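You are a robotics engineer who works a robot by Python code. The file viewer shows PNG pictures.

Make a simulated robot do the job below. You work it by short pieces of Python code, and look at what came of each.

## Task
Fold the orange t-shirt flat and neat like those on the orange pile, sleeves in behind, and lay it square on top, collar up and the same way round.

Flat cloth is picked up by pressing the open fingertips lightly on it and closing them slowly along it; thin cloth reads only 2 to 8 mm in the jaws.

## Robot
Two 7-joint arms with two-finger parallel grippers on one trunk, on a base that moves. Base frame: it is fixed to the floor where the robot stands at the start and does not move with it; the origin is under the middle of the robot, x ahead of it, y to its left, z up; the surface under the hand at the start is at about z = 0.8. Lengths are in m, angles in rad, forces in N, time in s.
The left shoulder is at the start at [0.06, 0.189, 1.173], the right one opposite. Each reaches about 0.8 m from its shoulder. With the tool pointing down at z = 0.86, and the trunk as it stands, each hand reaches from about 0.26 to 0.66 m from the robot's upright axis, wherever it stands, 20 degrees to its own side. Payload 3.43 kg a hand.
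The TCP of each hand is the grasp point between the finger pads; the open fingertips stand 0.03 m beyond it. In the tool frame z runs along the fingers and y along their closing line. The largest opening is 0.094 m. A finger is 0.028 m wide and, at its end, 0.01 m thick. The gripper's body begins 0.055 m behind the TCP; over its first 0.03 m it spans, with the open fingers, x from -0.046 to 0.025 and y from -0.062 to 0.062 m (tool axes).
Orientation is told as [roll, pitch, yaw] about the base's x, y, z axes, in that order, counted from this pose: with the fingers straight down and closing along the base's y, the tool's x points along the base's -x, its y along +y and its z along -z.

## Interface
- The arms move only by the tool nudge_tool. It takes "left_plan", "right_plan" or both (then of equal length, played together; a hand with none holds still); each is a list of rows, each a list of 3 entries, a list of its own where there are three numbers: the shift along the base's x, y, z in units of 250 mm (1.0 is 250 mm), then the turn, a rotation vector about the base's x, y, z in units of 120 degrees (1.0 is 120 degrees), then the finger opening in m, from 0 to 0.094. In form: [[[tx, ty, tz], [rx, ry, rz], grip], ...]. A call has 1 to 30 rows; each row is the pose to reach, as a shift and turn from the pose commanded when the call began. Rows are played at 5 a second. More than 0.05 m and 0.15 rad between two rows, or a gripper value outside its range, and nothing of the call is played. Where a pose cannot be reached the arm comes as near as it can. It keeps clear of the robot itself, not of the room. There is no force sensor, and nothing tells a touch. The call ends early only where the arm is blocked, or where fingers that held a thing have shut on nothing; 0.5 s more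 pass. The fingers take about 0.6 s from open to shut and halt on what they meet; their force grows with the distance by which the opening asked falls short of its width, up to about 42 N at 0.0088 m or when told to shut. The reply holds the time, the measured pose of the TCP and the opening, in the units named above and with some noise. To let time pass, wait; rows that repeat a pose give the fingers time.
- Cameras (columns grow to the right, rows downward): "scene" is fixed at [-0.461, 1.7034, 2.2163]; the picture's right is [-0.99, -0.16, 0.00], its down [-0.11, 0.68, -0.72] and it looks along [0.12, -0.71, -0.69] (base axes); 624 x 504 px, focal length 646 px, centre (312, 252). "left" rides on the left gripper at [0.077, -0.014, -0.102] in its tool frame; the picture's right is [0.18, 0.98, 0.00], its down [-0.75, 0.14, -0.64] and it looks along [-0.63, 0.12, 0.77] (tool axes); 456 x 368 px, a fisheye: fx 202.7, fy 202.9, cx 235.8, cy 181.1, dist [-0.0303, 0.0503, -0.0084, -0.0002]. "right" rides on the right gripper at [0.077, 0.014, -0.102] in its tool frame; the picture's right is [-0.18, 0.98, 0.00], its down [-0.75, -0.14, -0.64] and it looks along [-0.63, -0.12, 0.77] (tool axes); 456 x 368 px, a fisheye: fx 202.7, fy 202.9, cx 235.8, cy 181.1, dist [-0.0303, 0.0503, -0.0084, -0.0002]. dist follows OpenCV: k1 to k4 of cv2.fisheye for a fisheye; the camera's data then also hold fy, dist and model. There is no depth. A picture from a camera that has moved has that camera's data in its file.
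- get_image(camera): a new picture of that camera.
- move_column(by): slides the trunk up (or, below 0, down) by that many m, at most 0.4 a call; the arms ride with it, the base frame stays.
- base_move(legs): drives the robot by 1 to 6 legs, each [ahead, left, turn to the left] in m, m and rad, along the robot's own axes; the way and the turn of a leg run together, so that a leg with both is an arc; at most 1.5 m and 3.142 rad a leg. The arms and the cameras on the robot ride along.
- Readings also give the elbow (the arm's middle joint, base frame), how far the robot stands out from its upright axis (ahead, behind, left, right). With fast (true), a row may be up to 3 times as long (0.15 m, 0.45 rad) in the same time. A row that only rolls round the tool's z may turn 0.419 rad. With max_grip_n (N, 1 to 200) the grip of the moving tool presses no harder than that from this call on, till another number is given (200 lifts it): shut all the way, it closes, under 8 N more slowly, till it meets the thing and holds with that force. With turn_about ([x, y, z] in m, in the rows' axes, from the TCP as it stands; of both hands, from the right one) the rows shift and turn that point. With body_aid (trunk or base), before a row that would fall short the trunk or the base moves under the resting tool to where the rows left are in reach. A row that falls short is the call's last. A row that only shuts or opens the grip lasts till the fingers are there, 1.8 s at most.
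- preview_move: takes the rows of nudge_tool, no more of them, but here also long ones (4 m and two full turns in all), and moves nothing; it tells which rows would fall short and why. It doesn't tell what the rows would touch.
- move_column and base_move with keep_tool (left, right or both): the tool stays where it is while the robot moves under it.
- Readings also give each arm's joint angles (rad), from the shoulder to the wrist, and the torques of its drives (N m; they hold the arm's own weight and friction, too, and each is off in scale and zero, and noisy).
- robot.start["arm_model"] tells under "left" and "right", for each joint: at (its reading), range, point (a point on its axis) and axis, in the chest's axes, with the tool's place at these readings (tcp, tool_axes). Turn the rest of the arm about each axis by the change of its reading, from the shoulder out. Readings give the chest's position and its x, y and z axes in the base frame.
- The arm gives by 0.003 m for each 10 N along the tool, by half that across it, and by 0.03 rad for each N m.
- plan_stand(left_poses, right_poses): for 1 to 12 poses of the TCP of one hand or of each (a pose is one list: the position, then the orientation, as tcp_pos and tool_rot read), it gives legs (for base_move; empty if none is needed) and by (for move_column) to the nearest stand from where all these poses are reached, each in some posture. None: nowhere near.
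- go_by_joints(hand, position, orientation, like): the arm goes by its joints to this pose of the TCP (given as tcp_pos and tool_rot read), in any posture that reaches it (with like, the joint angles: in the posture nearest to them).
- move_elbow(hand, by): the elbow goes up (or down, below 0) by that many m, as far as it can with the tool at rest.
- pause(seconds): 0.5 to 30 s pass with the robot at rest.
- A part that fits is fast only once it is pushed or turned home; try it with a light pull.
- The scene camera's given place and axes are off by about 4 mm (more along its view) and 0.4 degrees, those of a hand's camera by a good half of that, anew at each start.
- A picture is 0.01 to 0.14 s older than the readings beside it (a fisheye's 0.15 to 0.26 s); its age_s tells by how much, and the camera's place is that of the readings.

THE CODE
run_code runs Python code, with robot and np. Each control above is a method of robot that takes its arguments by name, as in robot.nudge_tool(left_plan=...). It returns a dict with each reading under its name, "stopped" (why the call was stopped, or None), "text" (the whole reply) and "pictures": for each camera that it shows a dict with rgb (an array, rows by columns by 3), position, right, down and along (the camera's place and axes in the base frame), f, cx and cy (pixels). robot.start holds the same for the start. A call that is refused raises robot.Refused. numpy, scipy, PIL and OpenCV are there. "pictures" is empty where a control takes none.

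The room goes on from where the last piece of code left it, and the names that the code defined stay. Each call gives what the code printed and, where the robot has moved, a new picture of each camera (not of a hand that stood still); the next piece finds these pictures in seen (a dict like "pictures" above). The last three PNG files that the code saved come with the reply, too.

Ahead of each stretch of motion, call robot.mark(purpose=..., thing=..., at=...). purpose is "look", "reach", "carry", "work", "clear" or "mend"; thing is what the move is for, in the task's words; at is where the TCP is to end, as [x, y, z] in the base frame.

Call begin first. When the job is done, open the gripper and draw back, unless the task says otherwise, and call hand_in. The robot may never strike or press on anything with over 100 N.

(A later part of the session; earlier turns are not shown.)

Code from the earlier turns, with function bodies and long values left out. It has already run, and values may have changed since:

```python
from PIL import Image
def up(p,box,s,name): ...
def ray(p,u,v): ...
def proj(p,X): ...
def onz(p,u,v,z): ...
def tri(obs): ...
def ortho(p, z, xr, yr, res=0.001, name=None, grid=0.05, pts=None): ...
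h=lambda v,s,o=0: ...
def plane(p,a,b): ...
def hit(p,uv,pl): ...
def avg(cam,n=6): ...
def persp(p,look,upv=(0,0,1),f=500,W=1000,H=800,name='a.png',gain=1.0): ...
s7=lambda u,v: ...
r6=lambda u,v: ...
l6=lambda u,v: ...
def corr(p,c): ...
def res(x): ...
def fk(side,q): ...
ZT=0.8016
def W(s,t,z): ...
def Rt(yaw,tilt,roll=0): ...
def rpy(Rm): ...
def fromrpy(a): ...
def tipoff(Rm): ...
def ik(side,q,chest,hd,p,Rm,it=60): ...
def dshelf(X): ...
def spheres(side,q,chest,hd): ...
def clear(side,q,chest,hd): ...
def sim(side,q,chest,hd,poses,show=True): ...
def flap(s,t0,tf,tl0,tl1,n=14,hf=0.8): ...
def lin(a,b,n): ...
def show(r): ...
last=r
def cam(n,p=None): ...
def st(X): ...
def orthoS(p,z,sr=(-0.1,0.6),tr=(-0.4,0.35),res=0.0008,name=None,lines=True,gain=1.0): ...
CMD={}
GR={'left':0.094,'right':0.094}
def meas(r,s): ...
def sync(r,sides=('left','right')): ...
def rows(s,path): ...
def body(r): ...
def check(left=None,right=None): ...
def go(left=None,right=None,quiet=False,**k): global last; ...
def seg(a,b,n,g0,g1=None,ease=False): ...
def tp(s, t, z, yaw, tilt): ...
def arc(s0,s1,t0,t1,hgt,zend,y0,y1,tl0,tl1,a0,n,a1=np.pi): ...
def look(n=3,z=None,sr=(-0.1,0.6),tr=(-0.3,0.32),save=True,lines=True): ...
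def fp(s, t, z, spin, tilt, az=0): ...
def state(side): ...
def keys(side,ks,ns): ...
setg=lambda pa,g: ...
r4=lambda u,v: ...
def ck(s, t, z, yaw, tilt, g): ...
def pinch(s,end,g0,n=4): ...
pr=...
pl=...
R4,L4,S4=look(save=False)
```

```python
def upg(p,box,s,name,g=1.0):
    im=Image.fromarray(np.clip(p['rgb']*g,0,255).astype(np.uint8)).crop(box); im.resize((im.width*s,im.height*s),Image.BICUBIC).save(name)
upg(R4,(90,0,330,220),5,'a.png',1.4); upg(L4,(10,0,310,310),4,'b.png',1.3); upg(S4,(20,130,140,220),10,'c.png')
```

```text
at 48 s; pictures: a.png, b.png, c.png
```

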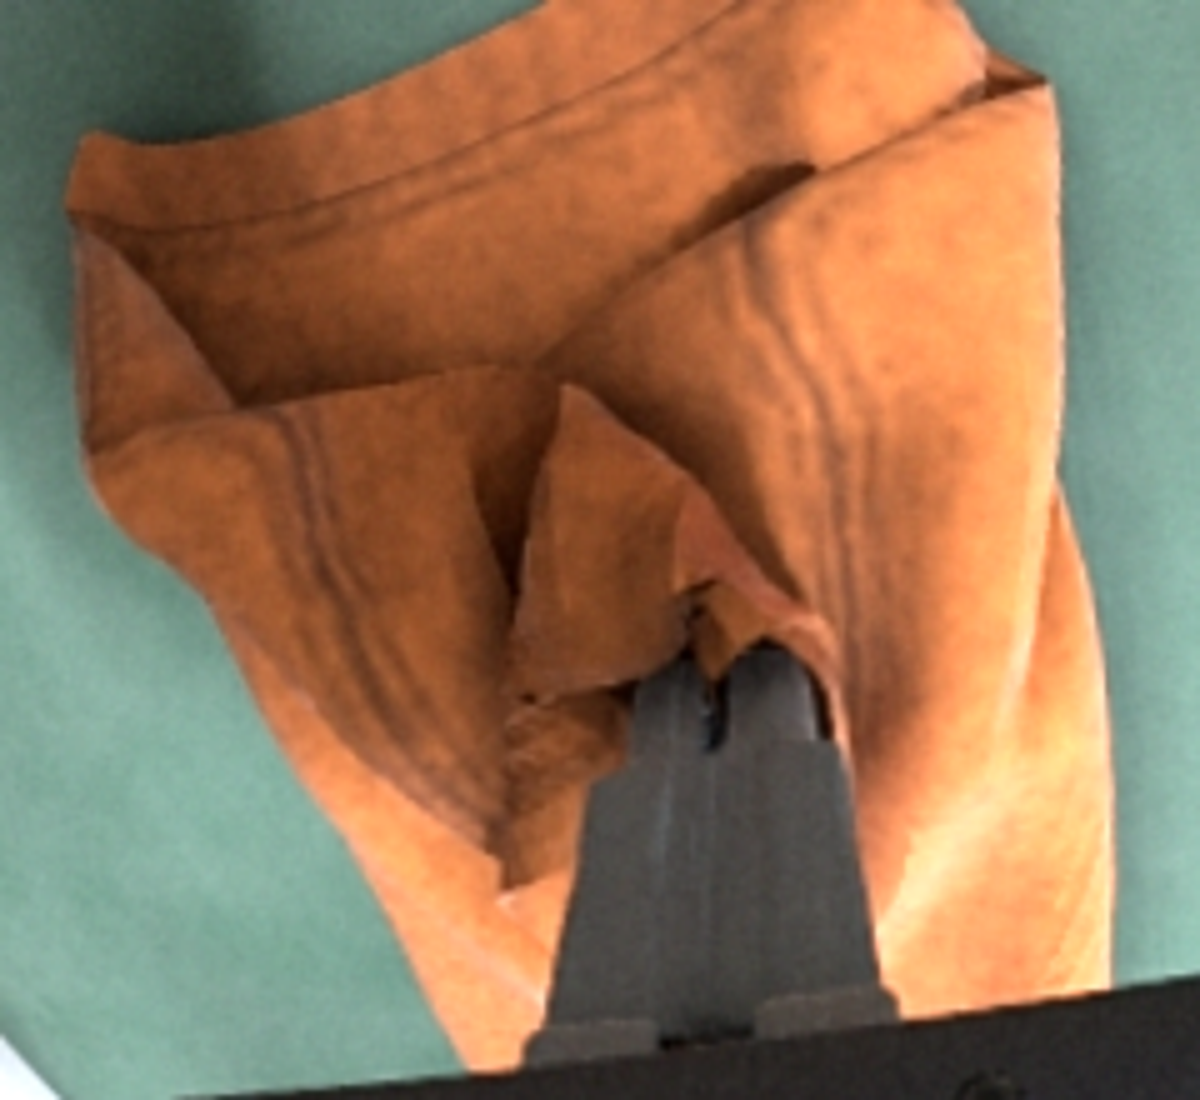

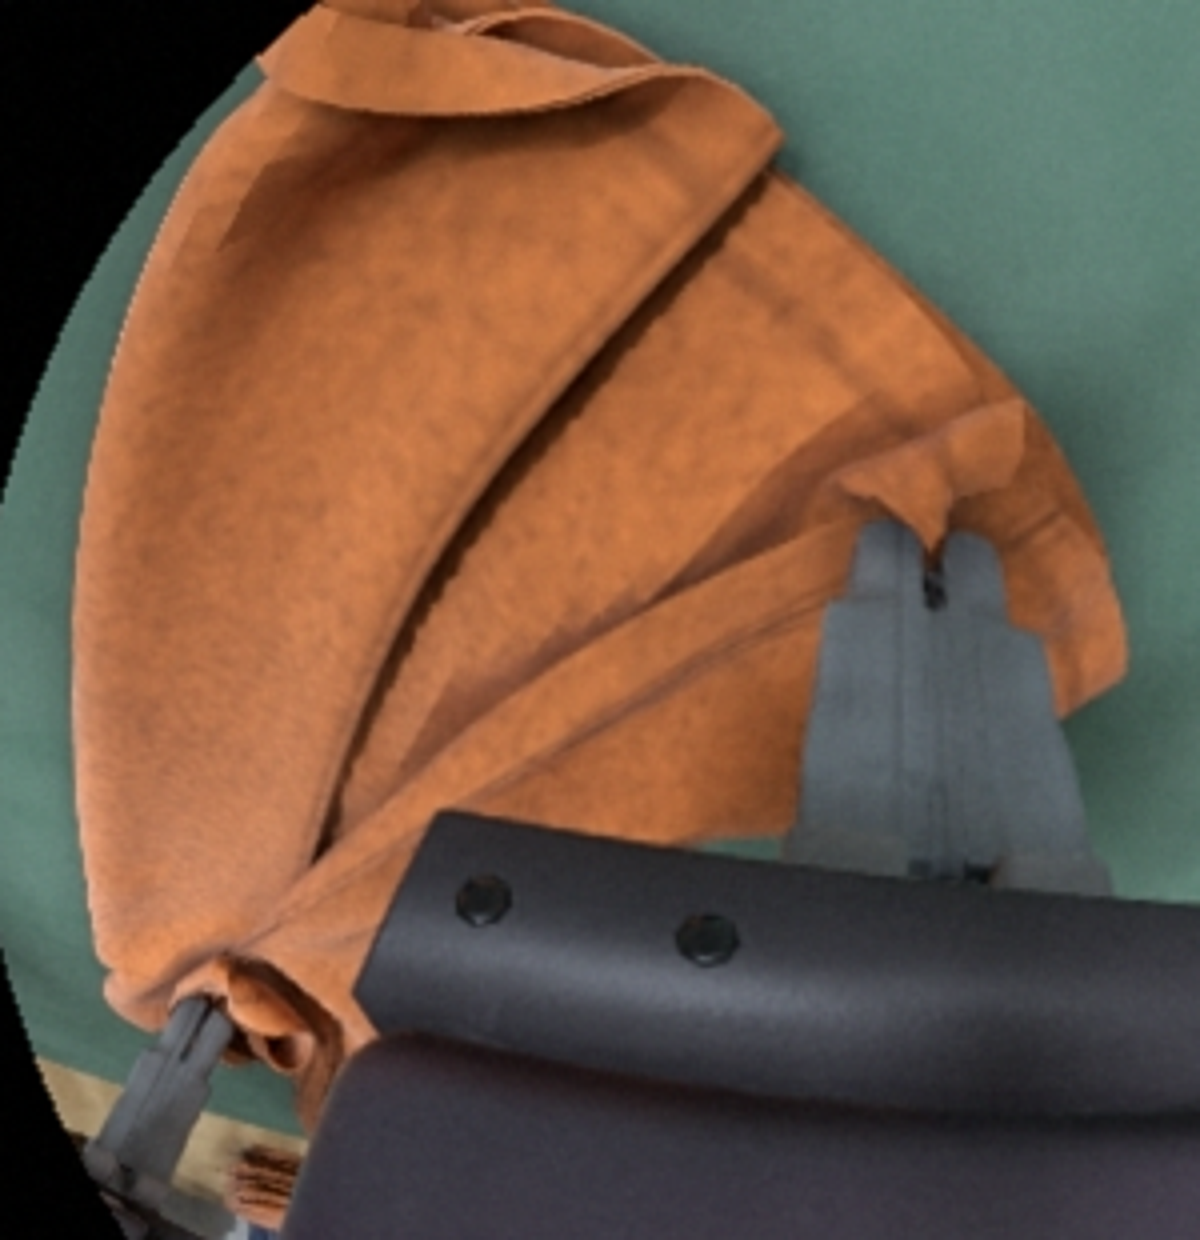

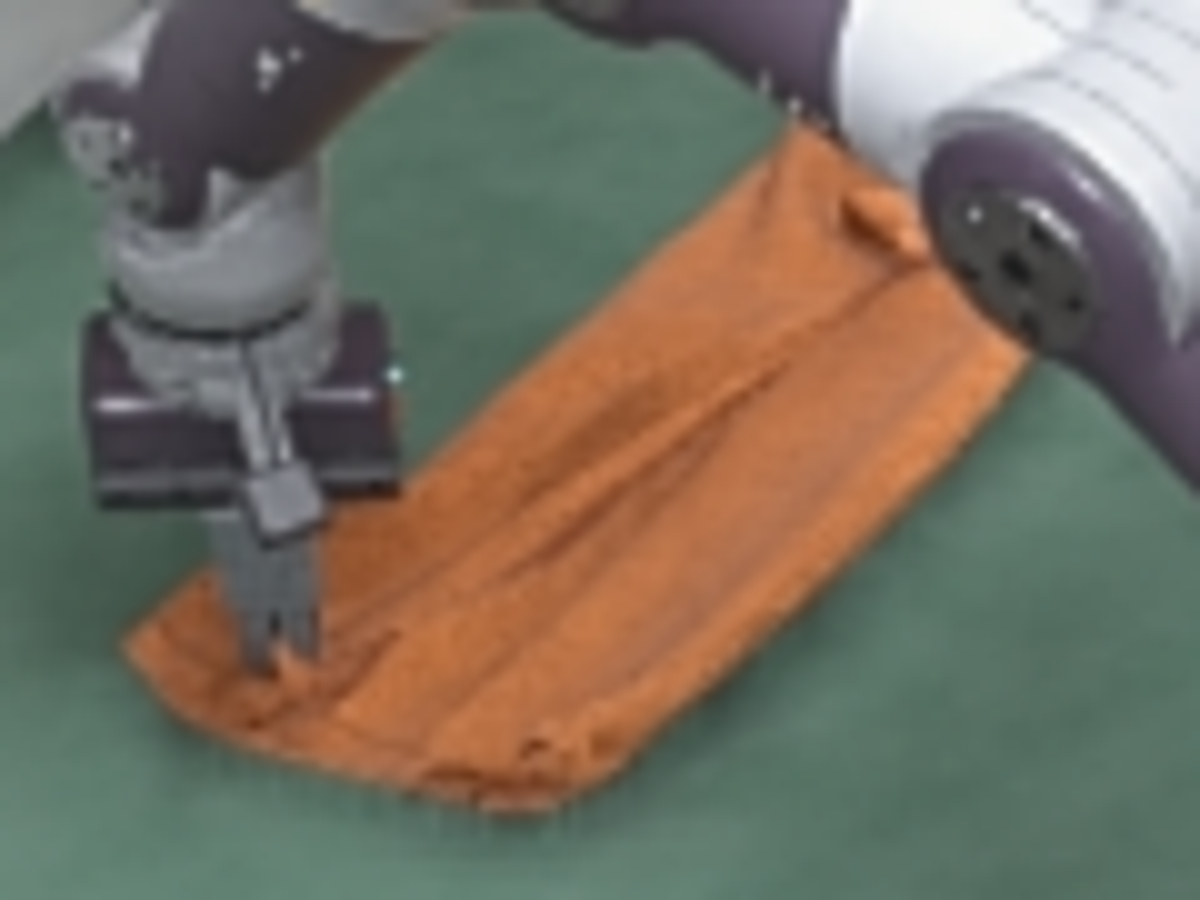

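```python
robot.mark(purpose='mend',thing='orange t-shirt, lay the far side out again',at=tp(0.15,0.236,ZT,25,41)[0].round(3).tolist())
pl=keys('left',[(0.459,0.072,0.038,-46,18,0,0),(0.457,0.097,0.050,-35,24,0,0),(0.456,0.135,0.036,-15,27,0,0),ck(0.456,0.162,0.008,0,28,0)],[4,4,4,5])
pr=keys('right',[(0.142,0.015,0.072,78,26,2,0),(0.145,0.082,0.115,62,38,4,0),(0.148,0.165,0.072,42,41,12,0),ck(0.150,0.238,0.003,25,41,0)],[4,4,4,5])
r=go(pl,pr)
R4,L4,S4=look(save=False)
upg(R4,(0,0,456,220),3,'a.png',1.2); upg(L4,(0,0,456,220),3,'b.png',1.3); orthoS(S4,ZT+0.006,name='c.png');
```

```text
left err mm [-0.9 -0.2  1.7] rot [-0.004 -0.002 -0.005] open 0.002 q [-0.077, 0.897, 0.197, 1.023, -0.063, 0.534, 0.12] tq [0.29, -16.25, -10.8, -5.42, 0.02, -0.61, 0.05]
right err mm [-0.9 -0.1  0.8] rot [-0.003 -0.002  0.001] open 0.002 q [0.054, 1.199, 0.098, 0.663, 0.578, 0.602, -0.878] tq [0.13, -19.47, -12.13, -6.0, 0.52, -0.6, 0.11]
stopped None t 52.8 chest [0.149  0.0857 0.9964] shelf [0.105, 0.114]
at 53 s; pictures: scene, right, left, a.png, b.png, c.png
```

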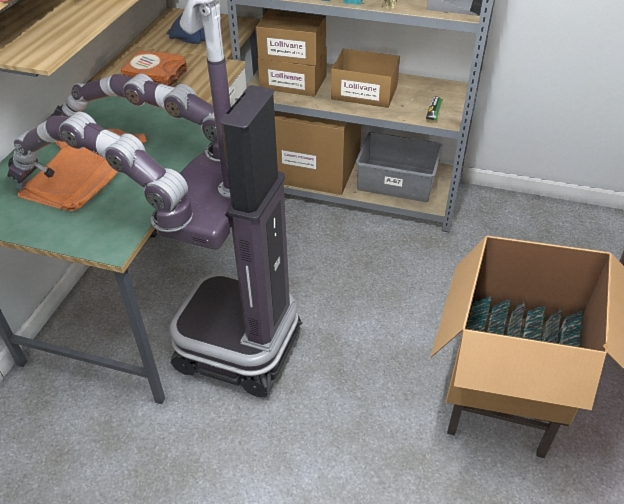

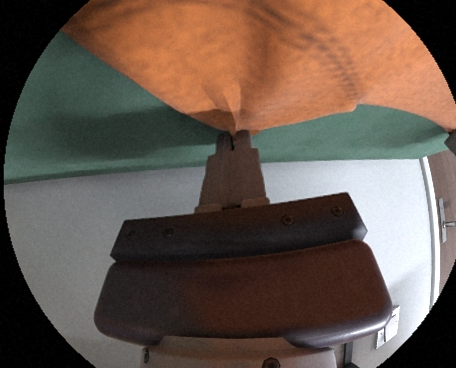

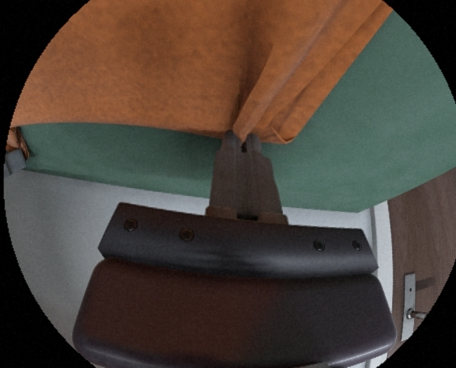

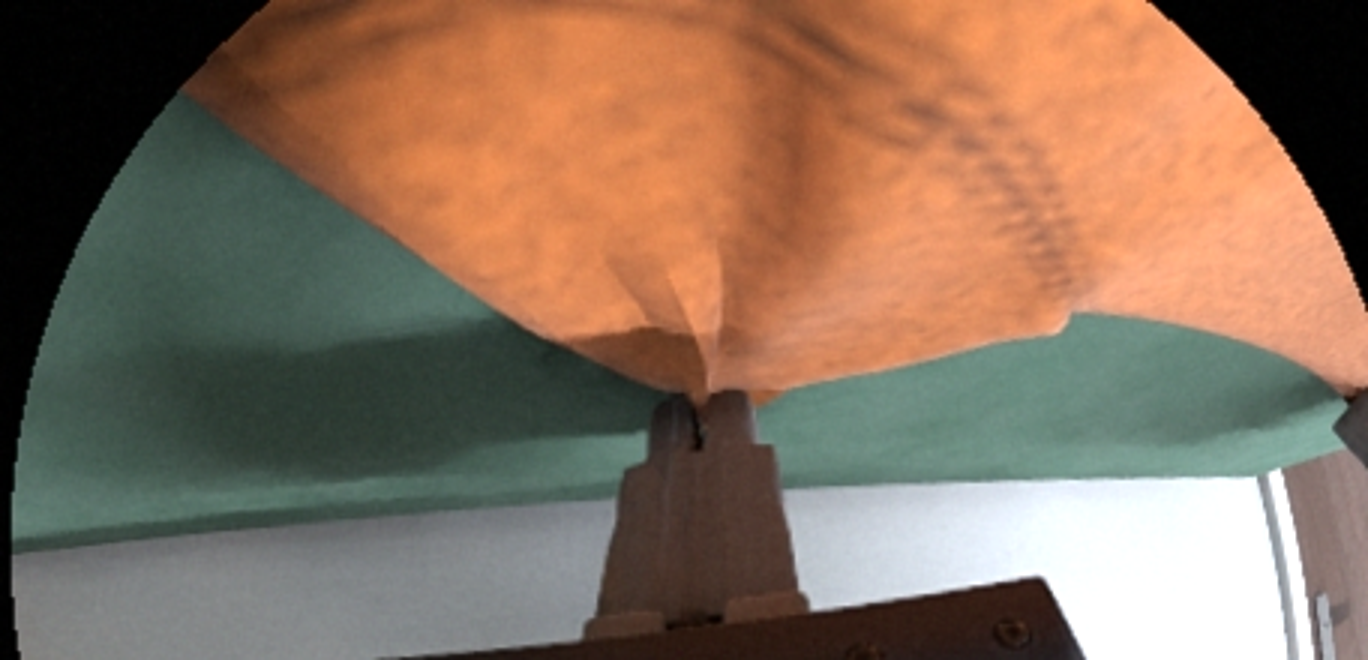

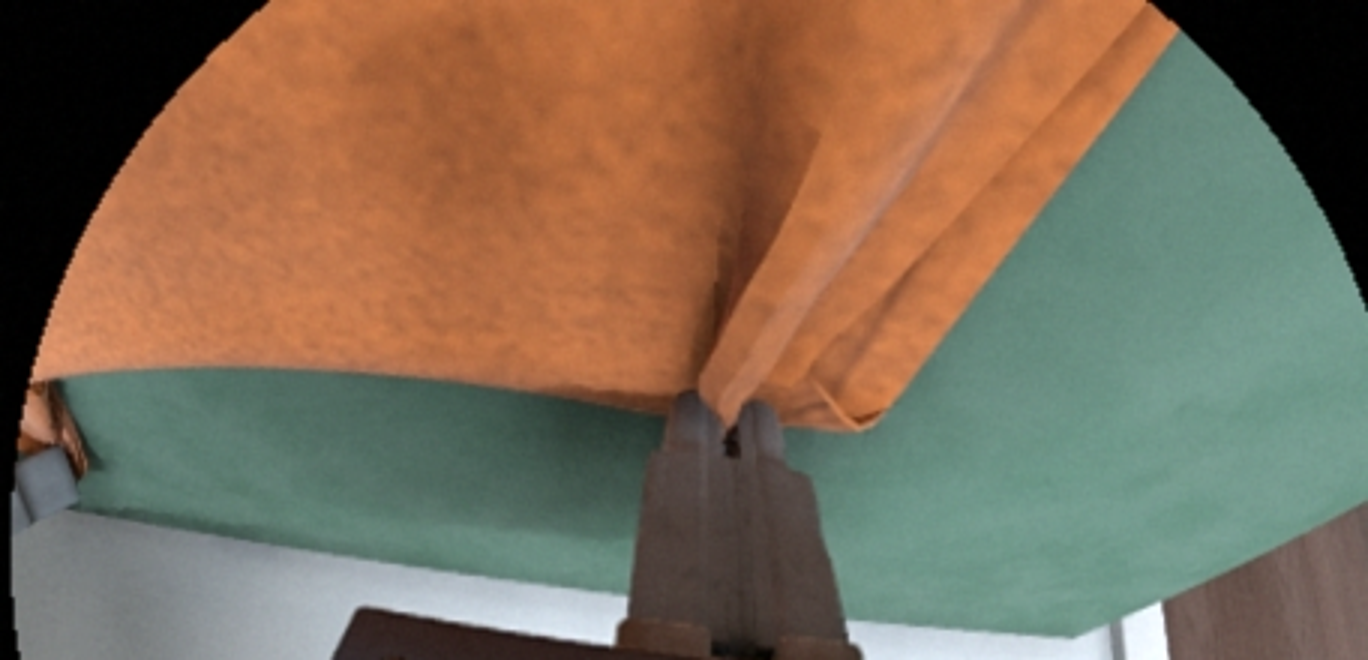

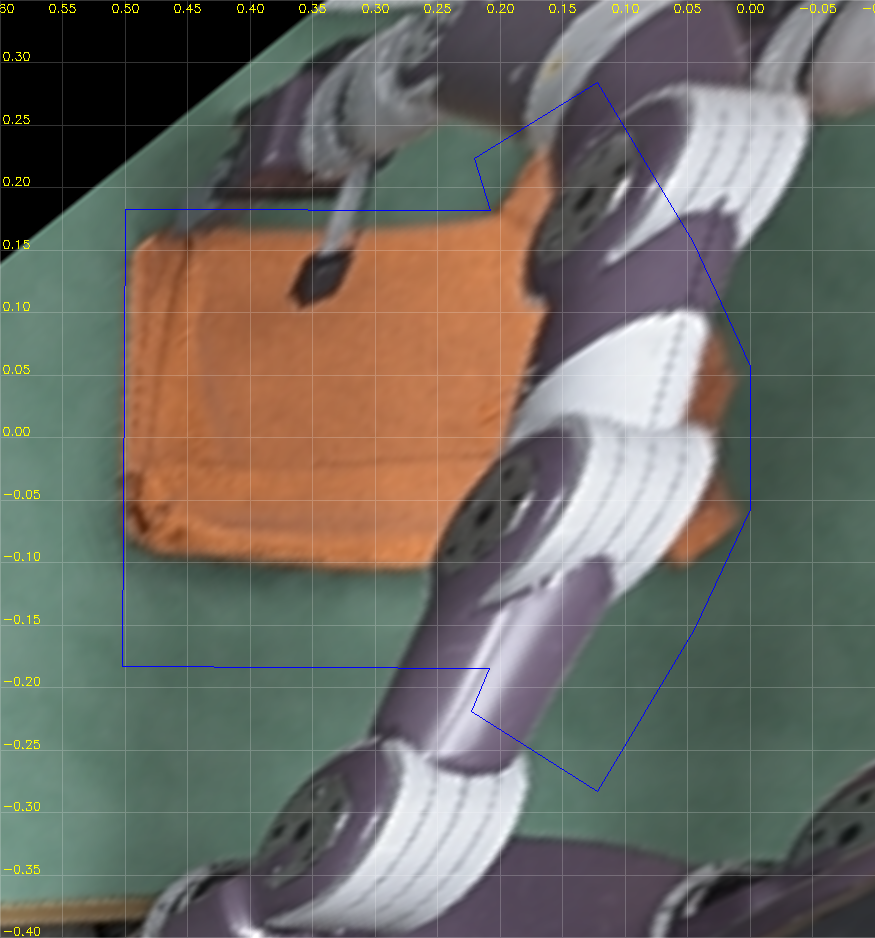

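```python
pl=[(*tp(0.456,0.161,ZT+0.003,0,28),0.0)]+seg(tp(0.456,0.161,ZT+0.003,0,28),tp(0.471,0.161,ZT+0.004,0,28),4,0.008,0.044)
pr=[(*tp(0.150,0.237,ZT-0.003,25,41),0.0)]+seg(tp(0.150,0.237,ZT-0.003,25,41),tp(0.147,0.238,ZT-0.003,25,41),4,0.008,0.042)
pl+=seg(pl[-1][:2],tp(0.478,0.160,ZT+0.035,-12,29),3,0.046); pr+=seg(pr[-1][:2],tp(0.143,0.232,ZT+0.03,25,41),3,0.046)
r=go(pl,pr)
R4,L4,S4=look(save=False)
upg(R4,(40,0,456,200),3,'a.png',1.2); upg(L4,(0,0,400,220),3,'b.png',1.3); orthoS(S4,ZT+0.006,name='c.png');
```

```text
left err mm [-0.3 -0.2  1.3] rot [0.005 0.    0.003] open 0.0445 q [0.0, 0.84, 0.194, 1.045, 0.178, 0.569, -0.333] tq [0.21, -15.77, -10.83, -5.27, 0.03, -0.39, 0.08]
right err mm [-1.1 -0.3  0.3] rot [ 0.001 -0.003  0.   ] open 0.0455 q [0.068, 1.11, 0.119, 0.721, 0.585, 0.618, -0.89] tq [-0.4, -19.39, -12.48, -6.11, 0.34, -0.38, 0.13]
stopped None t 54.8 chest [0.1492 0.0858 0.9963] shelf [0.117, 0.095]
at 55 s; pictures: scene, right, left, a.png, b.png, c.png
```

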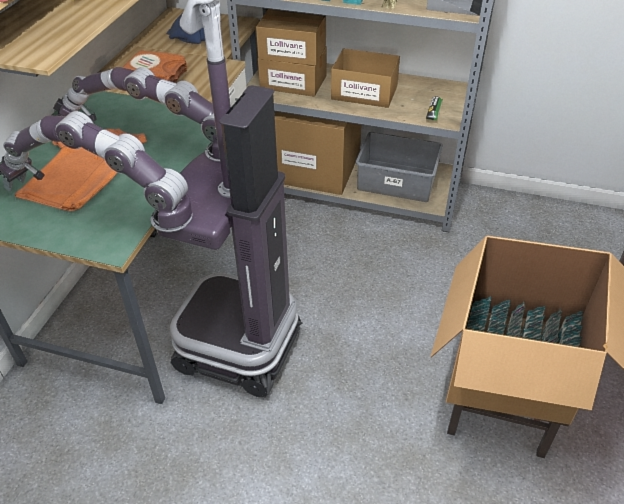

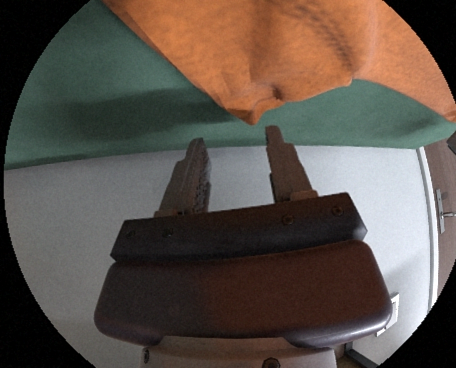

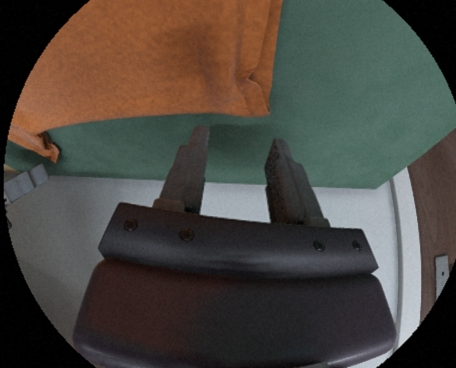

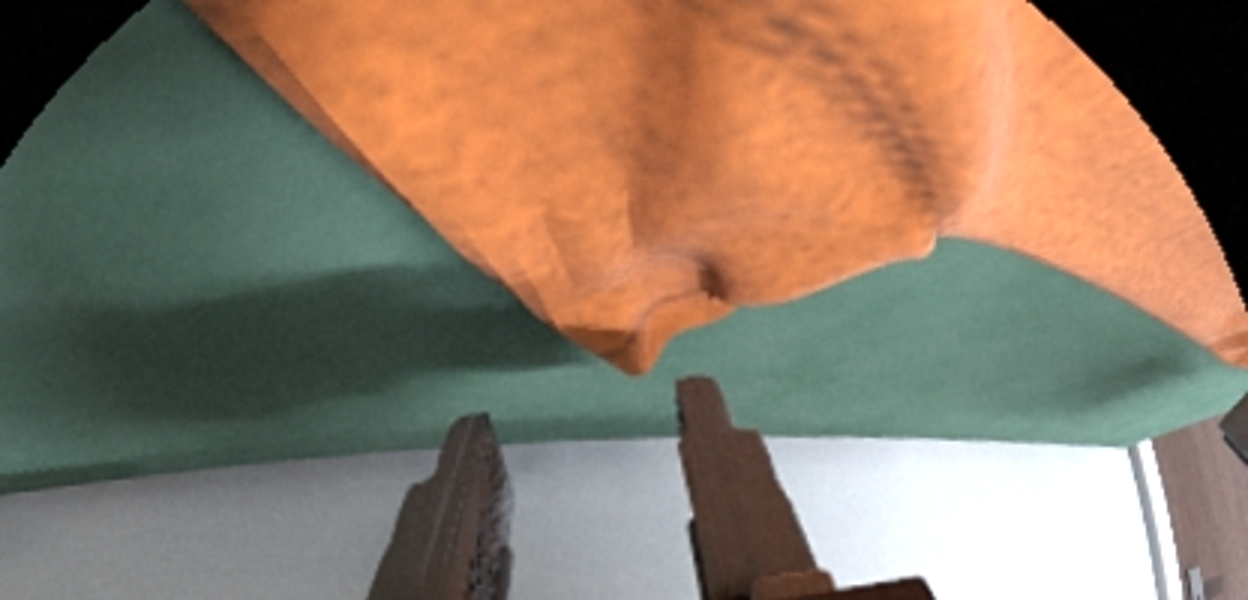

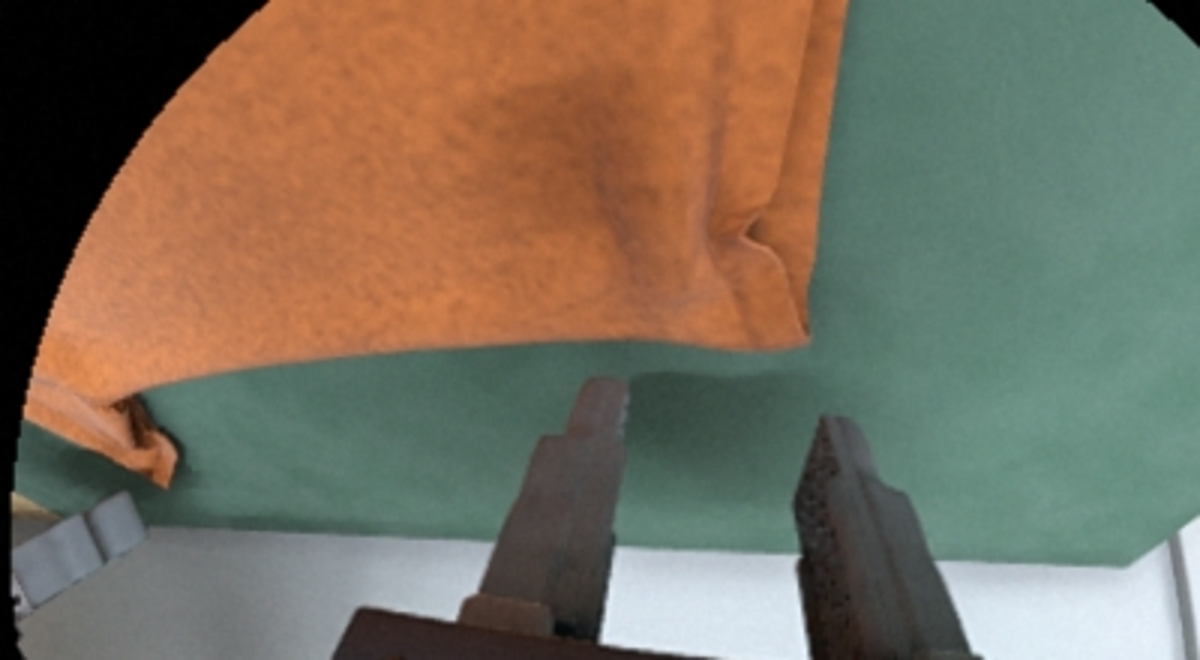

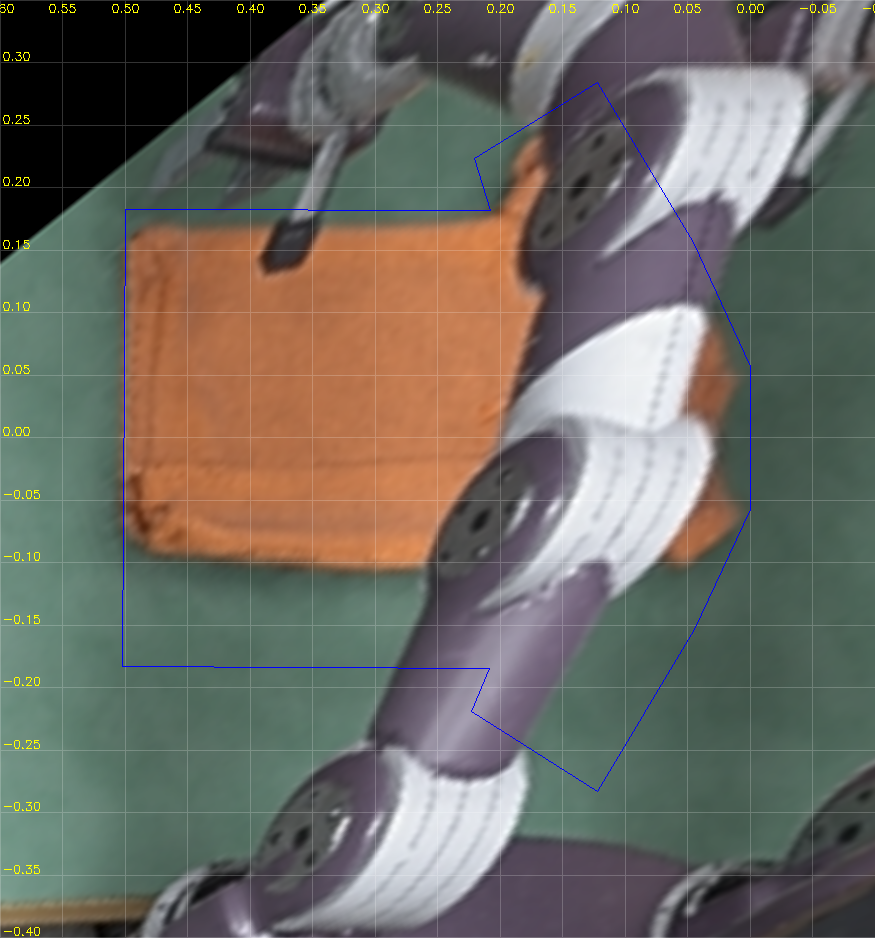

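```python
R5,L5=cam('right',avg('right',8)),cam('left',avg('left',8))
orthoS(R5,ZT+0.001,(0.0,0.3),(0.08,0.34),0.0003,name='a.png',gain=1.2); orthoS(L5,ZT+0.006,(0.3,0.56),(0.04,0.24),0.0003,name='b.png',gain=1.4); upg(L5,(0,110,80,180),14,'c.png',1.3)
print('tip',tri([(R5,h(640,3,40),h(374,3)),(L5,h(168,3),h(488,3))]))
X=tri([(R5,h(640,3,40),h(374,3)),(L5,h(168,3),h(488,3))])[0]; print(st(X),X[2]-ZT)
```

```text
tip (array([ 0.8842, -0.1918,  0.8226]), [[-0.0, 3.1], [0.0, -1.6]])
[0.16532747 0.24661857] 0.02100000000000002
at 55 s; pictures: a.png, b.png, c.png
```

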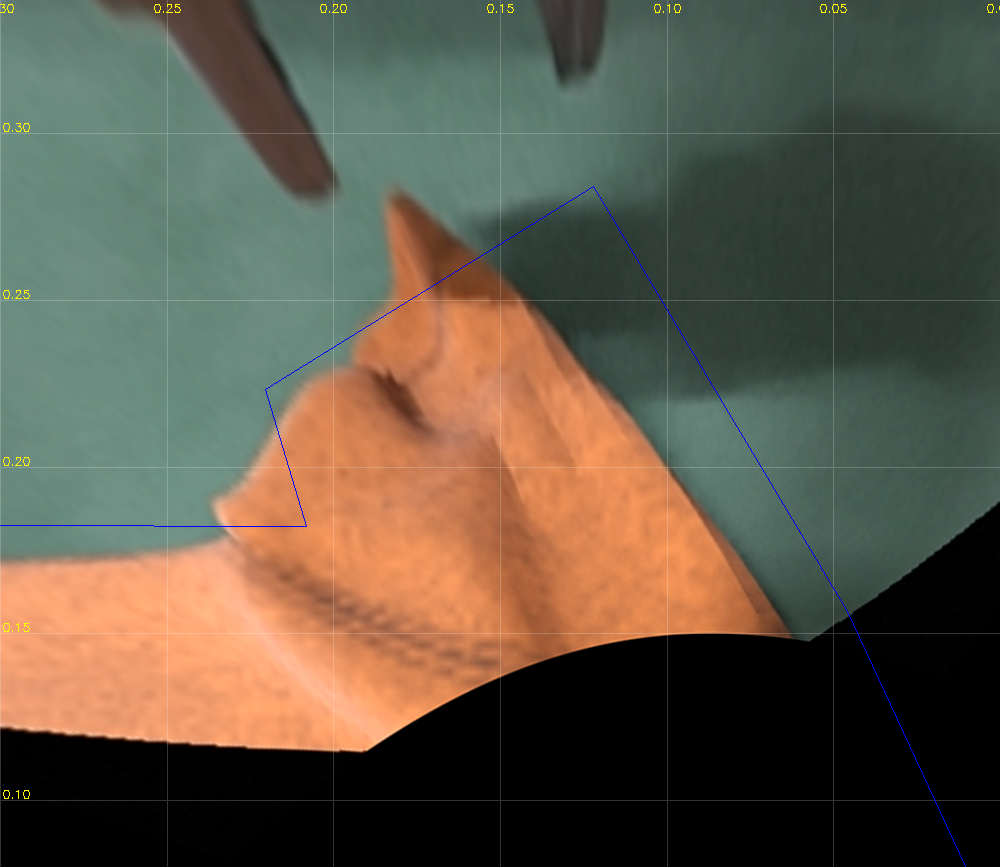

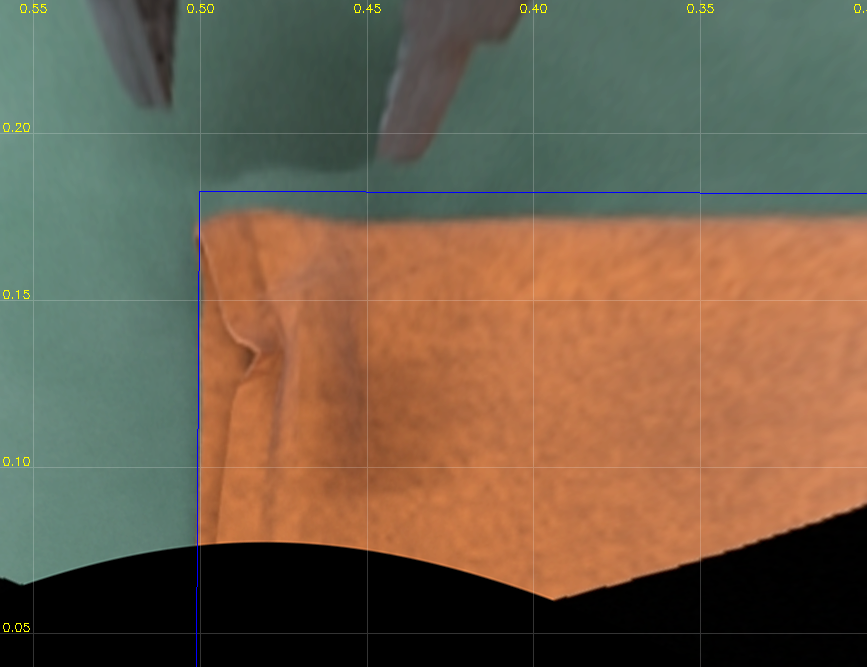

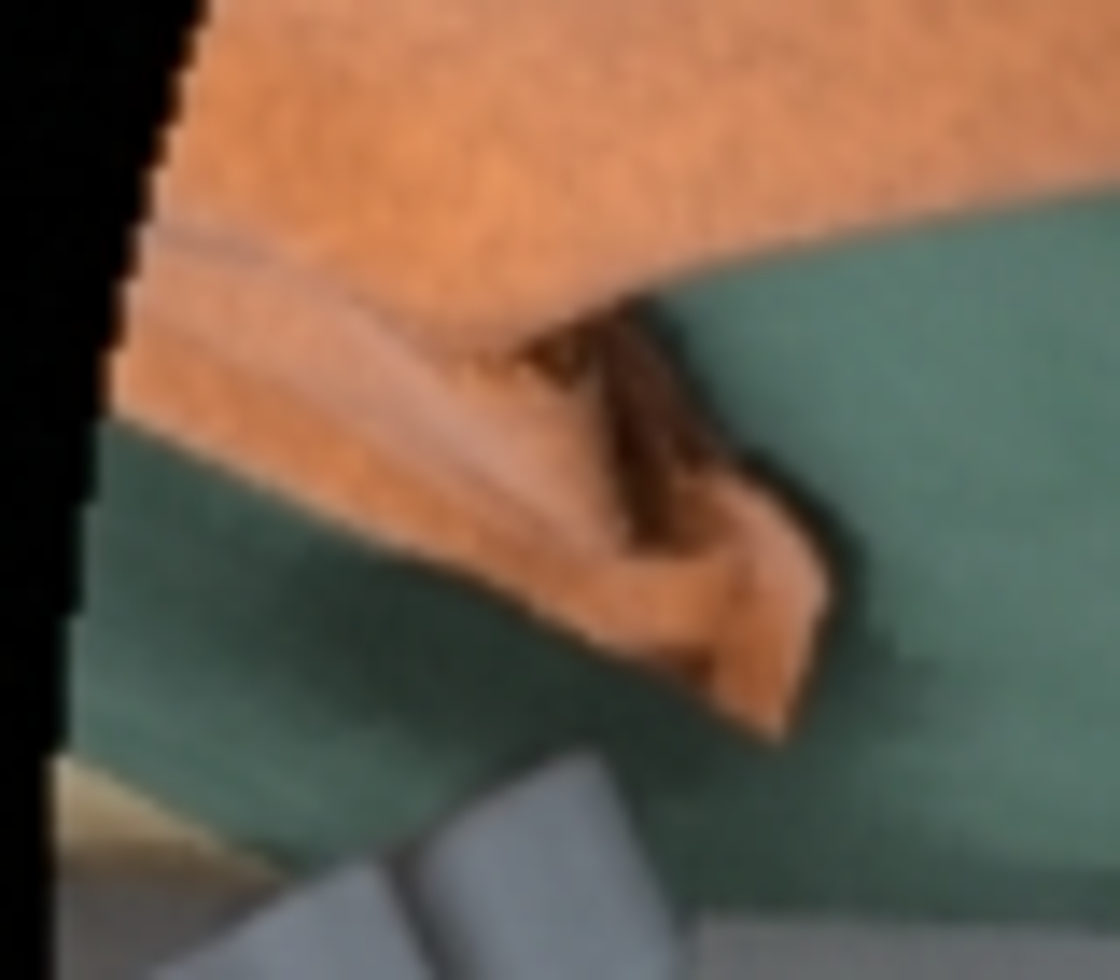

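```python
def ck2(s,t,z,yaw,tilt,g,d=0):
    k=list(ck(s,t,z,yaw,tilt,g)); k[5]=yaw+d; return tuple(k)
def fingers(side,pose=None,g=None):
    p,Q=(pose or CMD[side])[:2]; g=GR[side] if g is None else g
    return [np.r_[st(X),X[2]-ZT].round(4).tolist() for X in (p+tipoff(Q)+Q[:,1]*sg*g/2 for sg in (1,-1))]
pl=keys('left',[ck2(0.483,0.163,0.018,-14,28,0.05,-3.5),ck2(0.483,0.163,0.002,-14,28,0.05,-3.5)],[3,3])
pr=keys('right',[ck(0.155,0.227,0.016,21,40,0.068),ck(0.155,0.227,-0.006,21,40,0.068)],[3,3])
pr=setg(pr,0.068); pl=setg(pl,0.05)
print(fingers('left',pl[-1],0.05),fingers('right',pr[-1],0.068))
robot.mark(purpose='reach',thing='orange t-shirt, far sleeve and hem corner',at=pr[-1][0].round(3).tolist())
r=go(pl,pr)
R4,L4,S4=look(save=False)
upg(R4,(130,60,350,210),5,'a.png',1.3); upg(L4,(130,60,350,210),5,'b.png',1.4)
```

```text
[[0.5071, 0.1692, 0.0013], [0.4587, 0.1568, 0.0027]] [[0.1867, 0.2148, -0.006], [0.1233, 0.2392, -0.006]]
left err mm [-0.5 -0.2  4.1] rot [-0.001 -0.    -0.002] open 0.0505 q [0.03, 0.927, 0.195, 0.979, 0.283, 0.592, -0.475] tq [-0.21, -14.25, -8.17, -3.05, 0.11, 0.06, -0.01]
right err mm [-0.6 -0.6  4. ] rot [ 0.004 -0.01  -0.003] open 0.0675 q [0.03, 1.112, 0.164, 0.766, 0.56, 0.496, -0.81] tq [-0.24, -15.15, -8.7, -3.48, 0.0, 0.31, -0.06]
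stopped None t 56.4 chest [0.1483 0.0859 0.9965] shelf [0.136, 0.106]
at 56 s; pictures: scene, right, left, a.png, b.png
```

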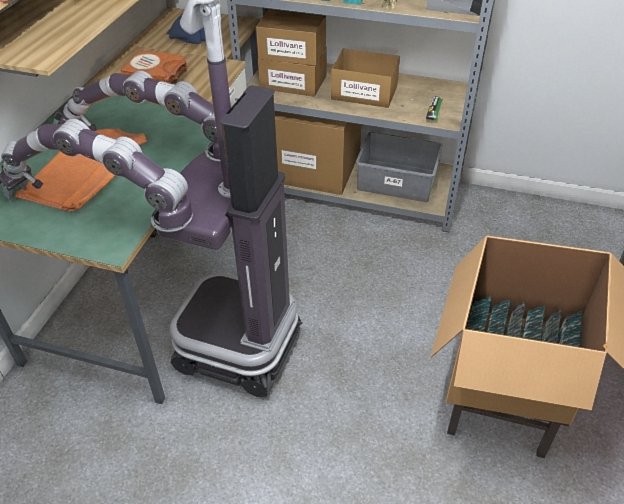

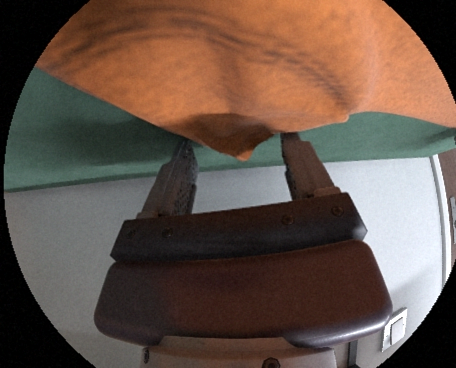

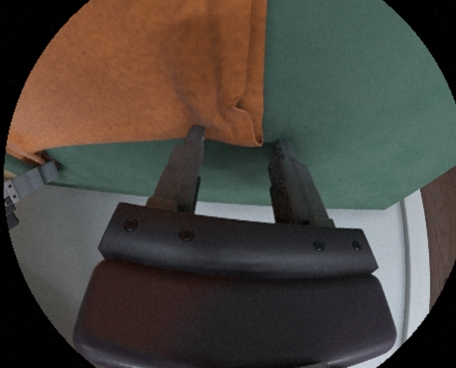

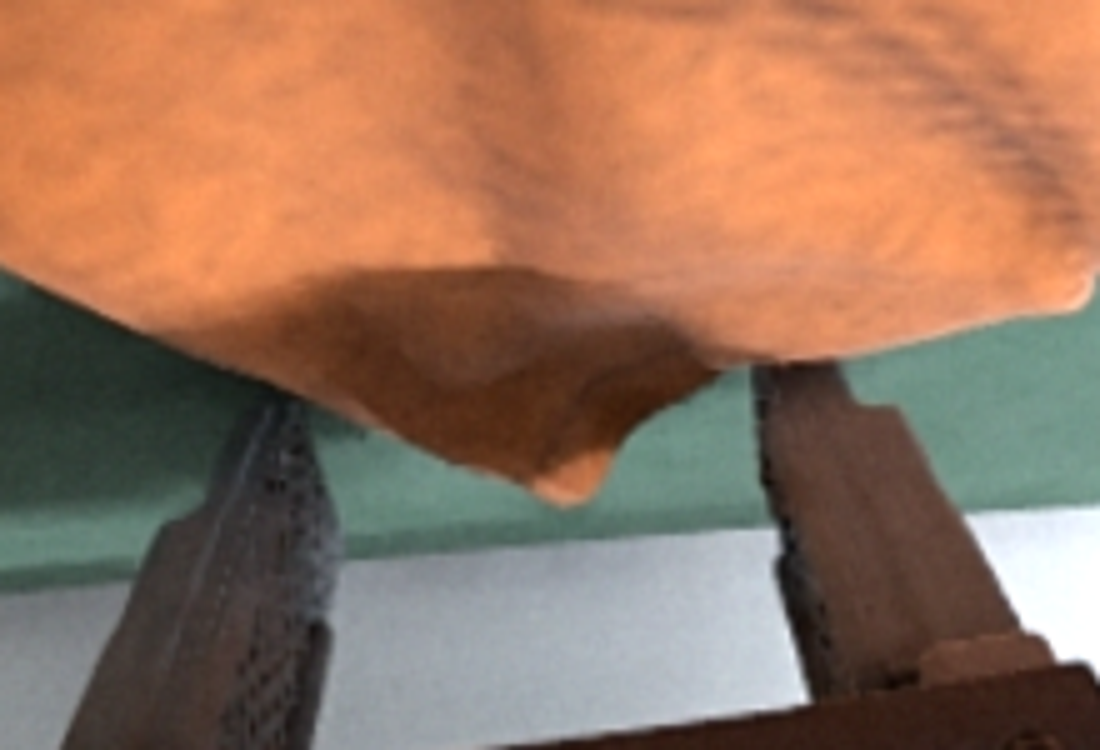

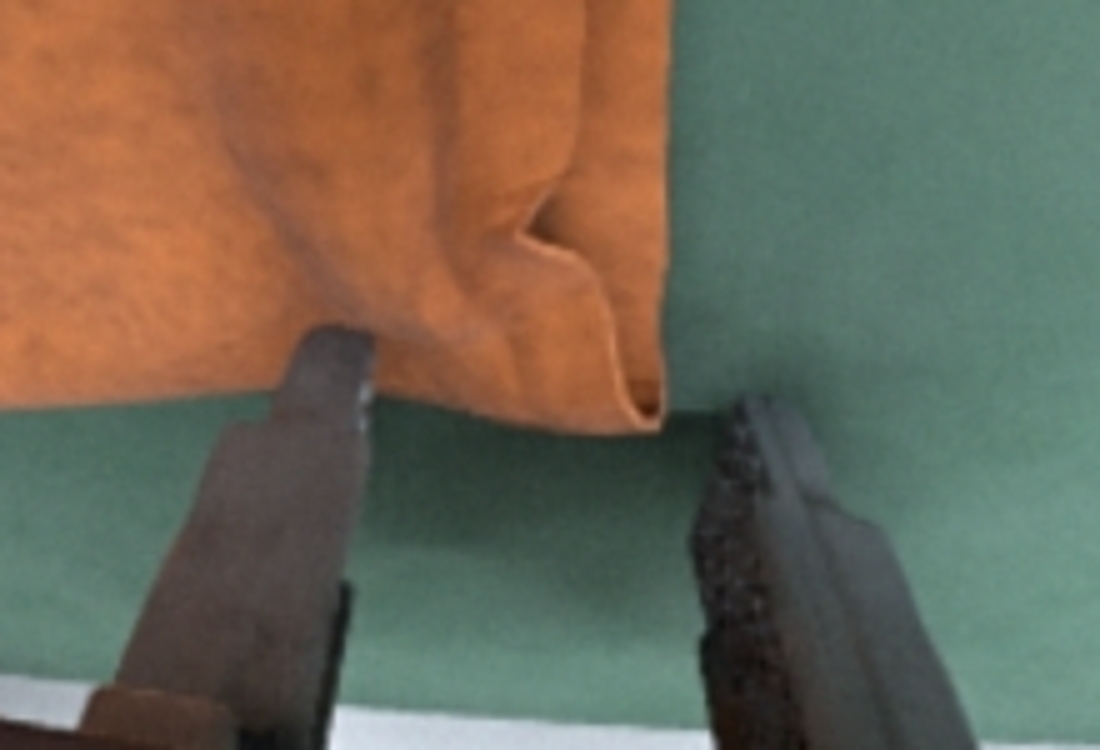

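```python
robot.mark(purpose='work',thing='orange t-shirt, fold the far side in',at=W(0.135,-0.05,0.85).round(3).tolist())
def pinch2(s,end,g0,n=5,gm=0.014):
    p0=CMD[s]; out=[]
    for g in list(np.linspace(g0,gm,n+1)[1:])+[0.0]:
        k=min(1,(g0-g)/(g0-0.005)); out.append((p0[0]+(end[0]-p0[0])*k,end[1],g))
    return out
pl=pinch2('left',fp(*ck2(0.462,0.158,0.002,-14,28,0,-3.5)[:6]),0.05,6); pr=pinch2('right',tp(0.153,0.228,ZT-0.005,21,40),0.068,6)
r=go(pl,pr)
pl=keys('left',[(0.461,0.153,0.030,-18,27,-8,0)],[3]); pr=keys('right',[(0.141,0.218,0.036,28,40,17,0)],[3])
r=go(pl,pr)
R4,L4,S4=look(save=False)
upg(R4,(100,20,380,190),4,'a.png',1.2); upg(L4,(0,40,350,210),4,'b.png',1.3)
```

```text
left err mm [0.3 2.6 5. ] rot [-0.001 -0.006 -0.   ] open 0.0037 q [-0.007, 0.899, 0.211, 1.014, 0.264, 0.557, -0.428] tq [-2.98, -12.13, -7.53, -2.92, 0.45, 0.53, 0.12]
right err mm [-0.9  1.5  3.1] rot [ 0.006 -0.003 -0.   ] open 0.005 q [0.031, 1.126, 0.15, 0.752, 0.543, 0.515, -0.792] tq [1.16, -16.59, -9.63, -3.95, -0.16, -0.58, 0.06]
stopped None t 58.3 chest [0.1481 0.0867 0.9964] shelf [0.126, 0.107]
left err mm [-0.2 -0.2  1. ] rot [-0.002  0.003 -0.002] open 0.0035 q [-0.042, 0.792, 0.232, 1.115, 0.091, 0.532, -0.34] tq [0.51, -16.4, -10.32, -4.75, 0.01, -0.51, 0.02]
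right err mm [-0.7 -0.3  0.2] rot [0.004 0.005 0.001] open 0.0032 q [0.045, 0.927, 0.244, 0.908, 0.529, 0.45, -0.941] tq [0.26, -19.35, -11.89, -5.58, 0.18, -0.79, 0.02]
stopped None t 59.6 chest [0.1494 0.0859 0.9963] shelf [0.107, 0.079]
at 60 s; pictures: scene, right, left, a.png, b.png
```

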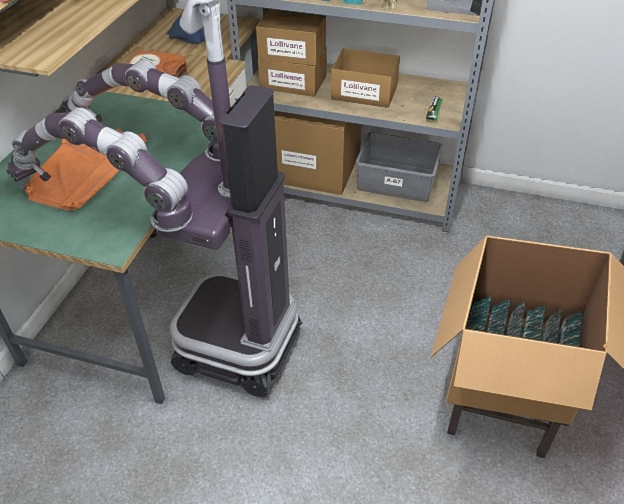

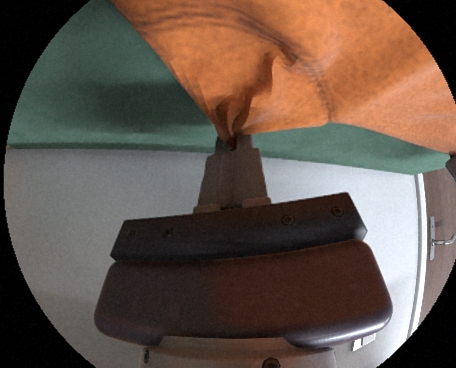

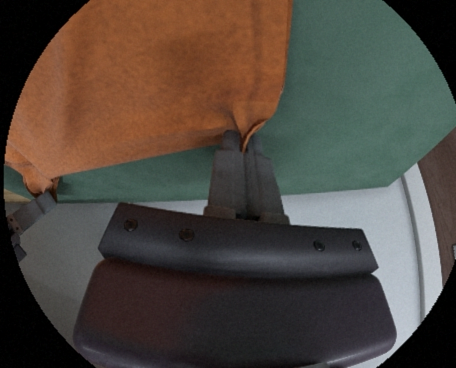

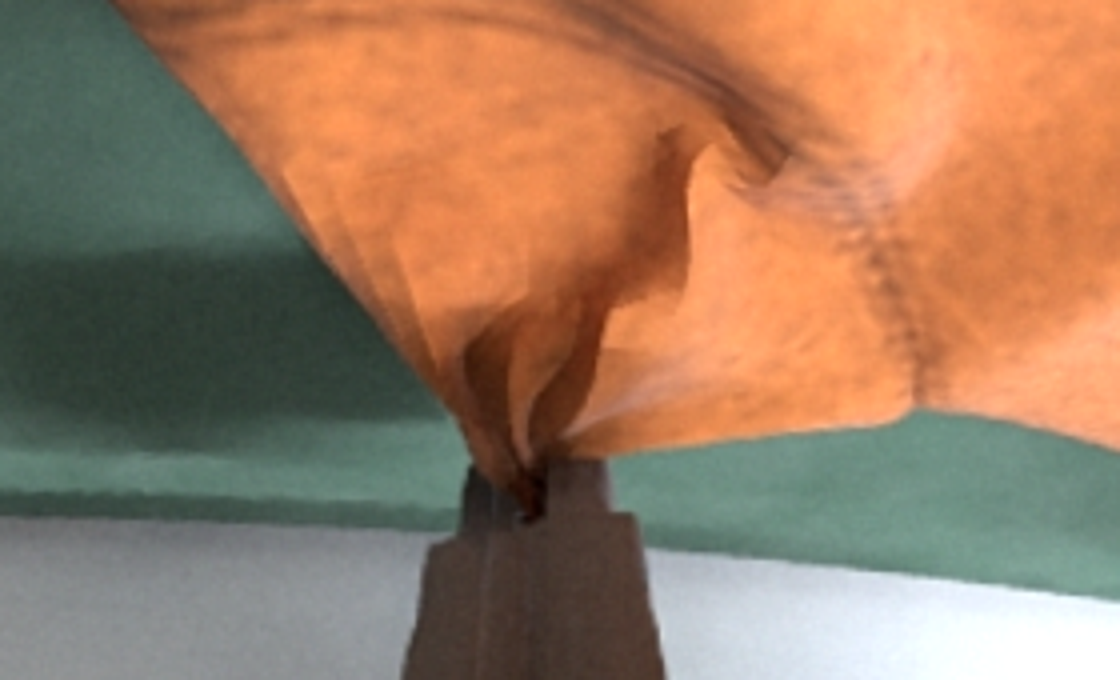

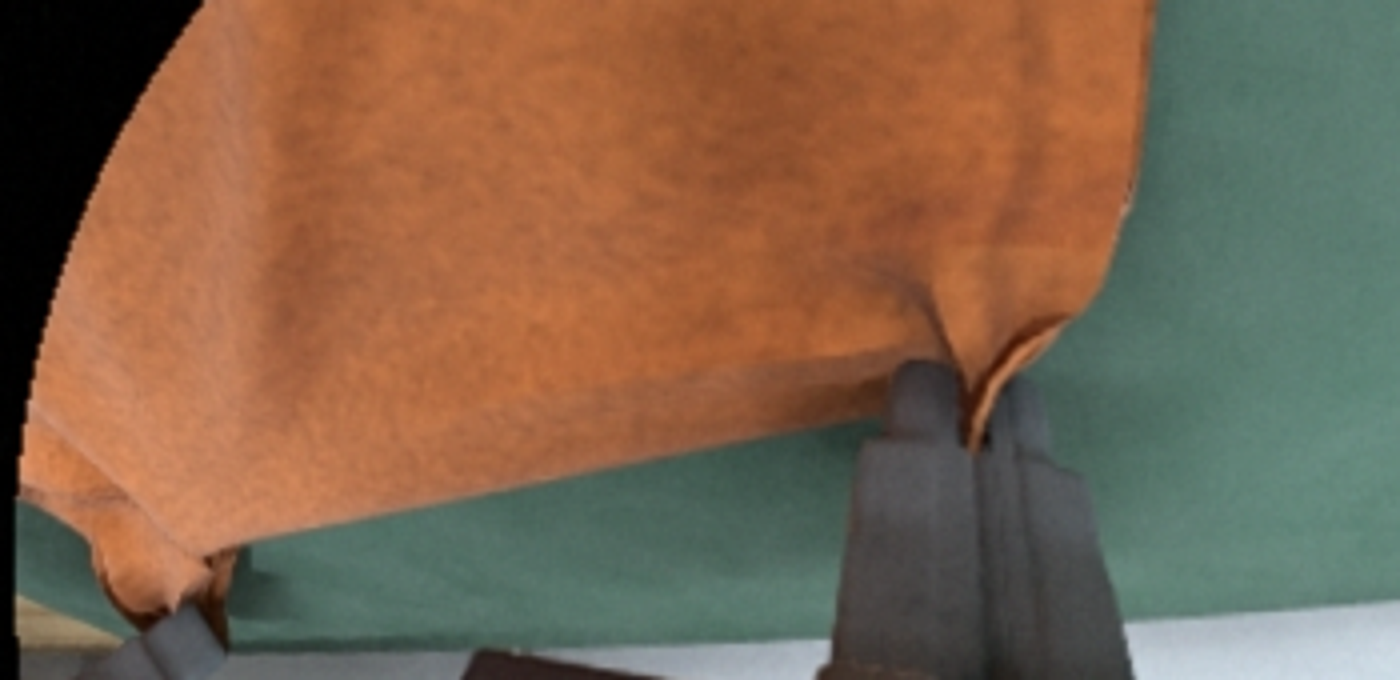

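```python
X,e=tri([(R4,h(915,4,100),h(405,4,20)),(L4,h(205,4),h(553,4,40))]); print(st(X),X[2]-ZT,e)
for z in (0.005,0.012,0.02): print(z,st(onz(R4,h(915,4,100),h(405,4,20),ZT+z)))
print(state('left').round(3),state('right').round(3))
orthoS(S4,ZT+0.006,name='c.png'); orthoS(L4,ZT+0.008,(0.05,0.56),(0.0,0.3),0.0005,name='b.png',gain=1.4); upg(L4,(0,130,80,230),10,'a.png',1.5)
```

```text
[0.19702522 0.17441946] 0.026000000000000023 [[-0.5, 2.7], [-0.2, -1.5]]
0.005 [0.22667012 0.20167607]
0.012 [0.21585344 0.19135077]
0.02 [0.20349152 0.17955043]
[  0.461   0.153   0.03  -18.     27.     -8.      0.   ] [1.41e-01 2.18e-01 3.60e-02 2.80e+01 4.00e+01 1.70e+01 0.00e+00]
at 60 s; pictures: c.png, b.png, a.png
```

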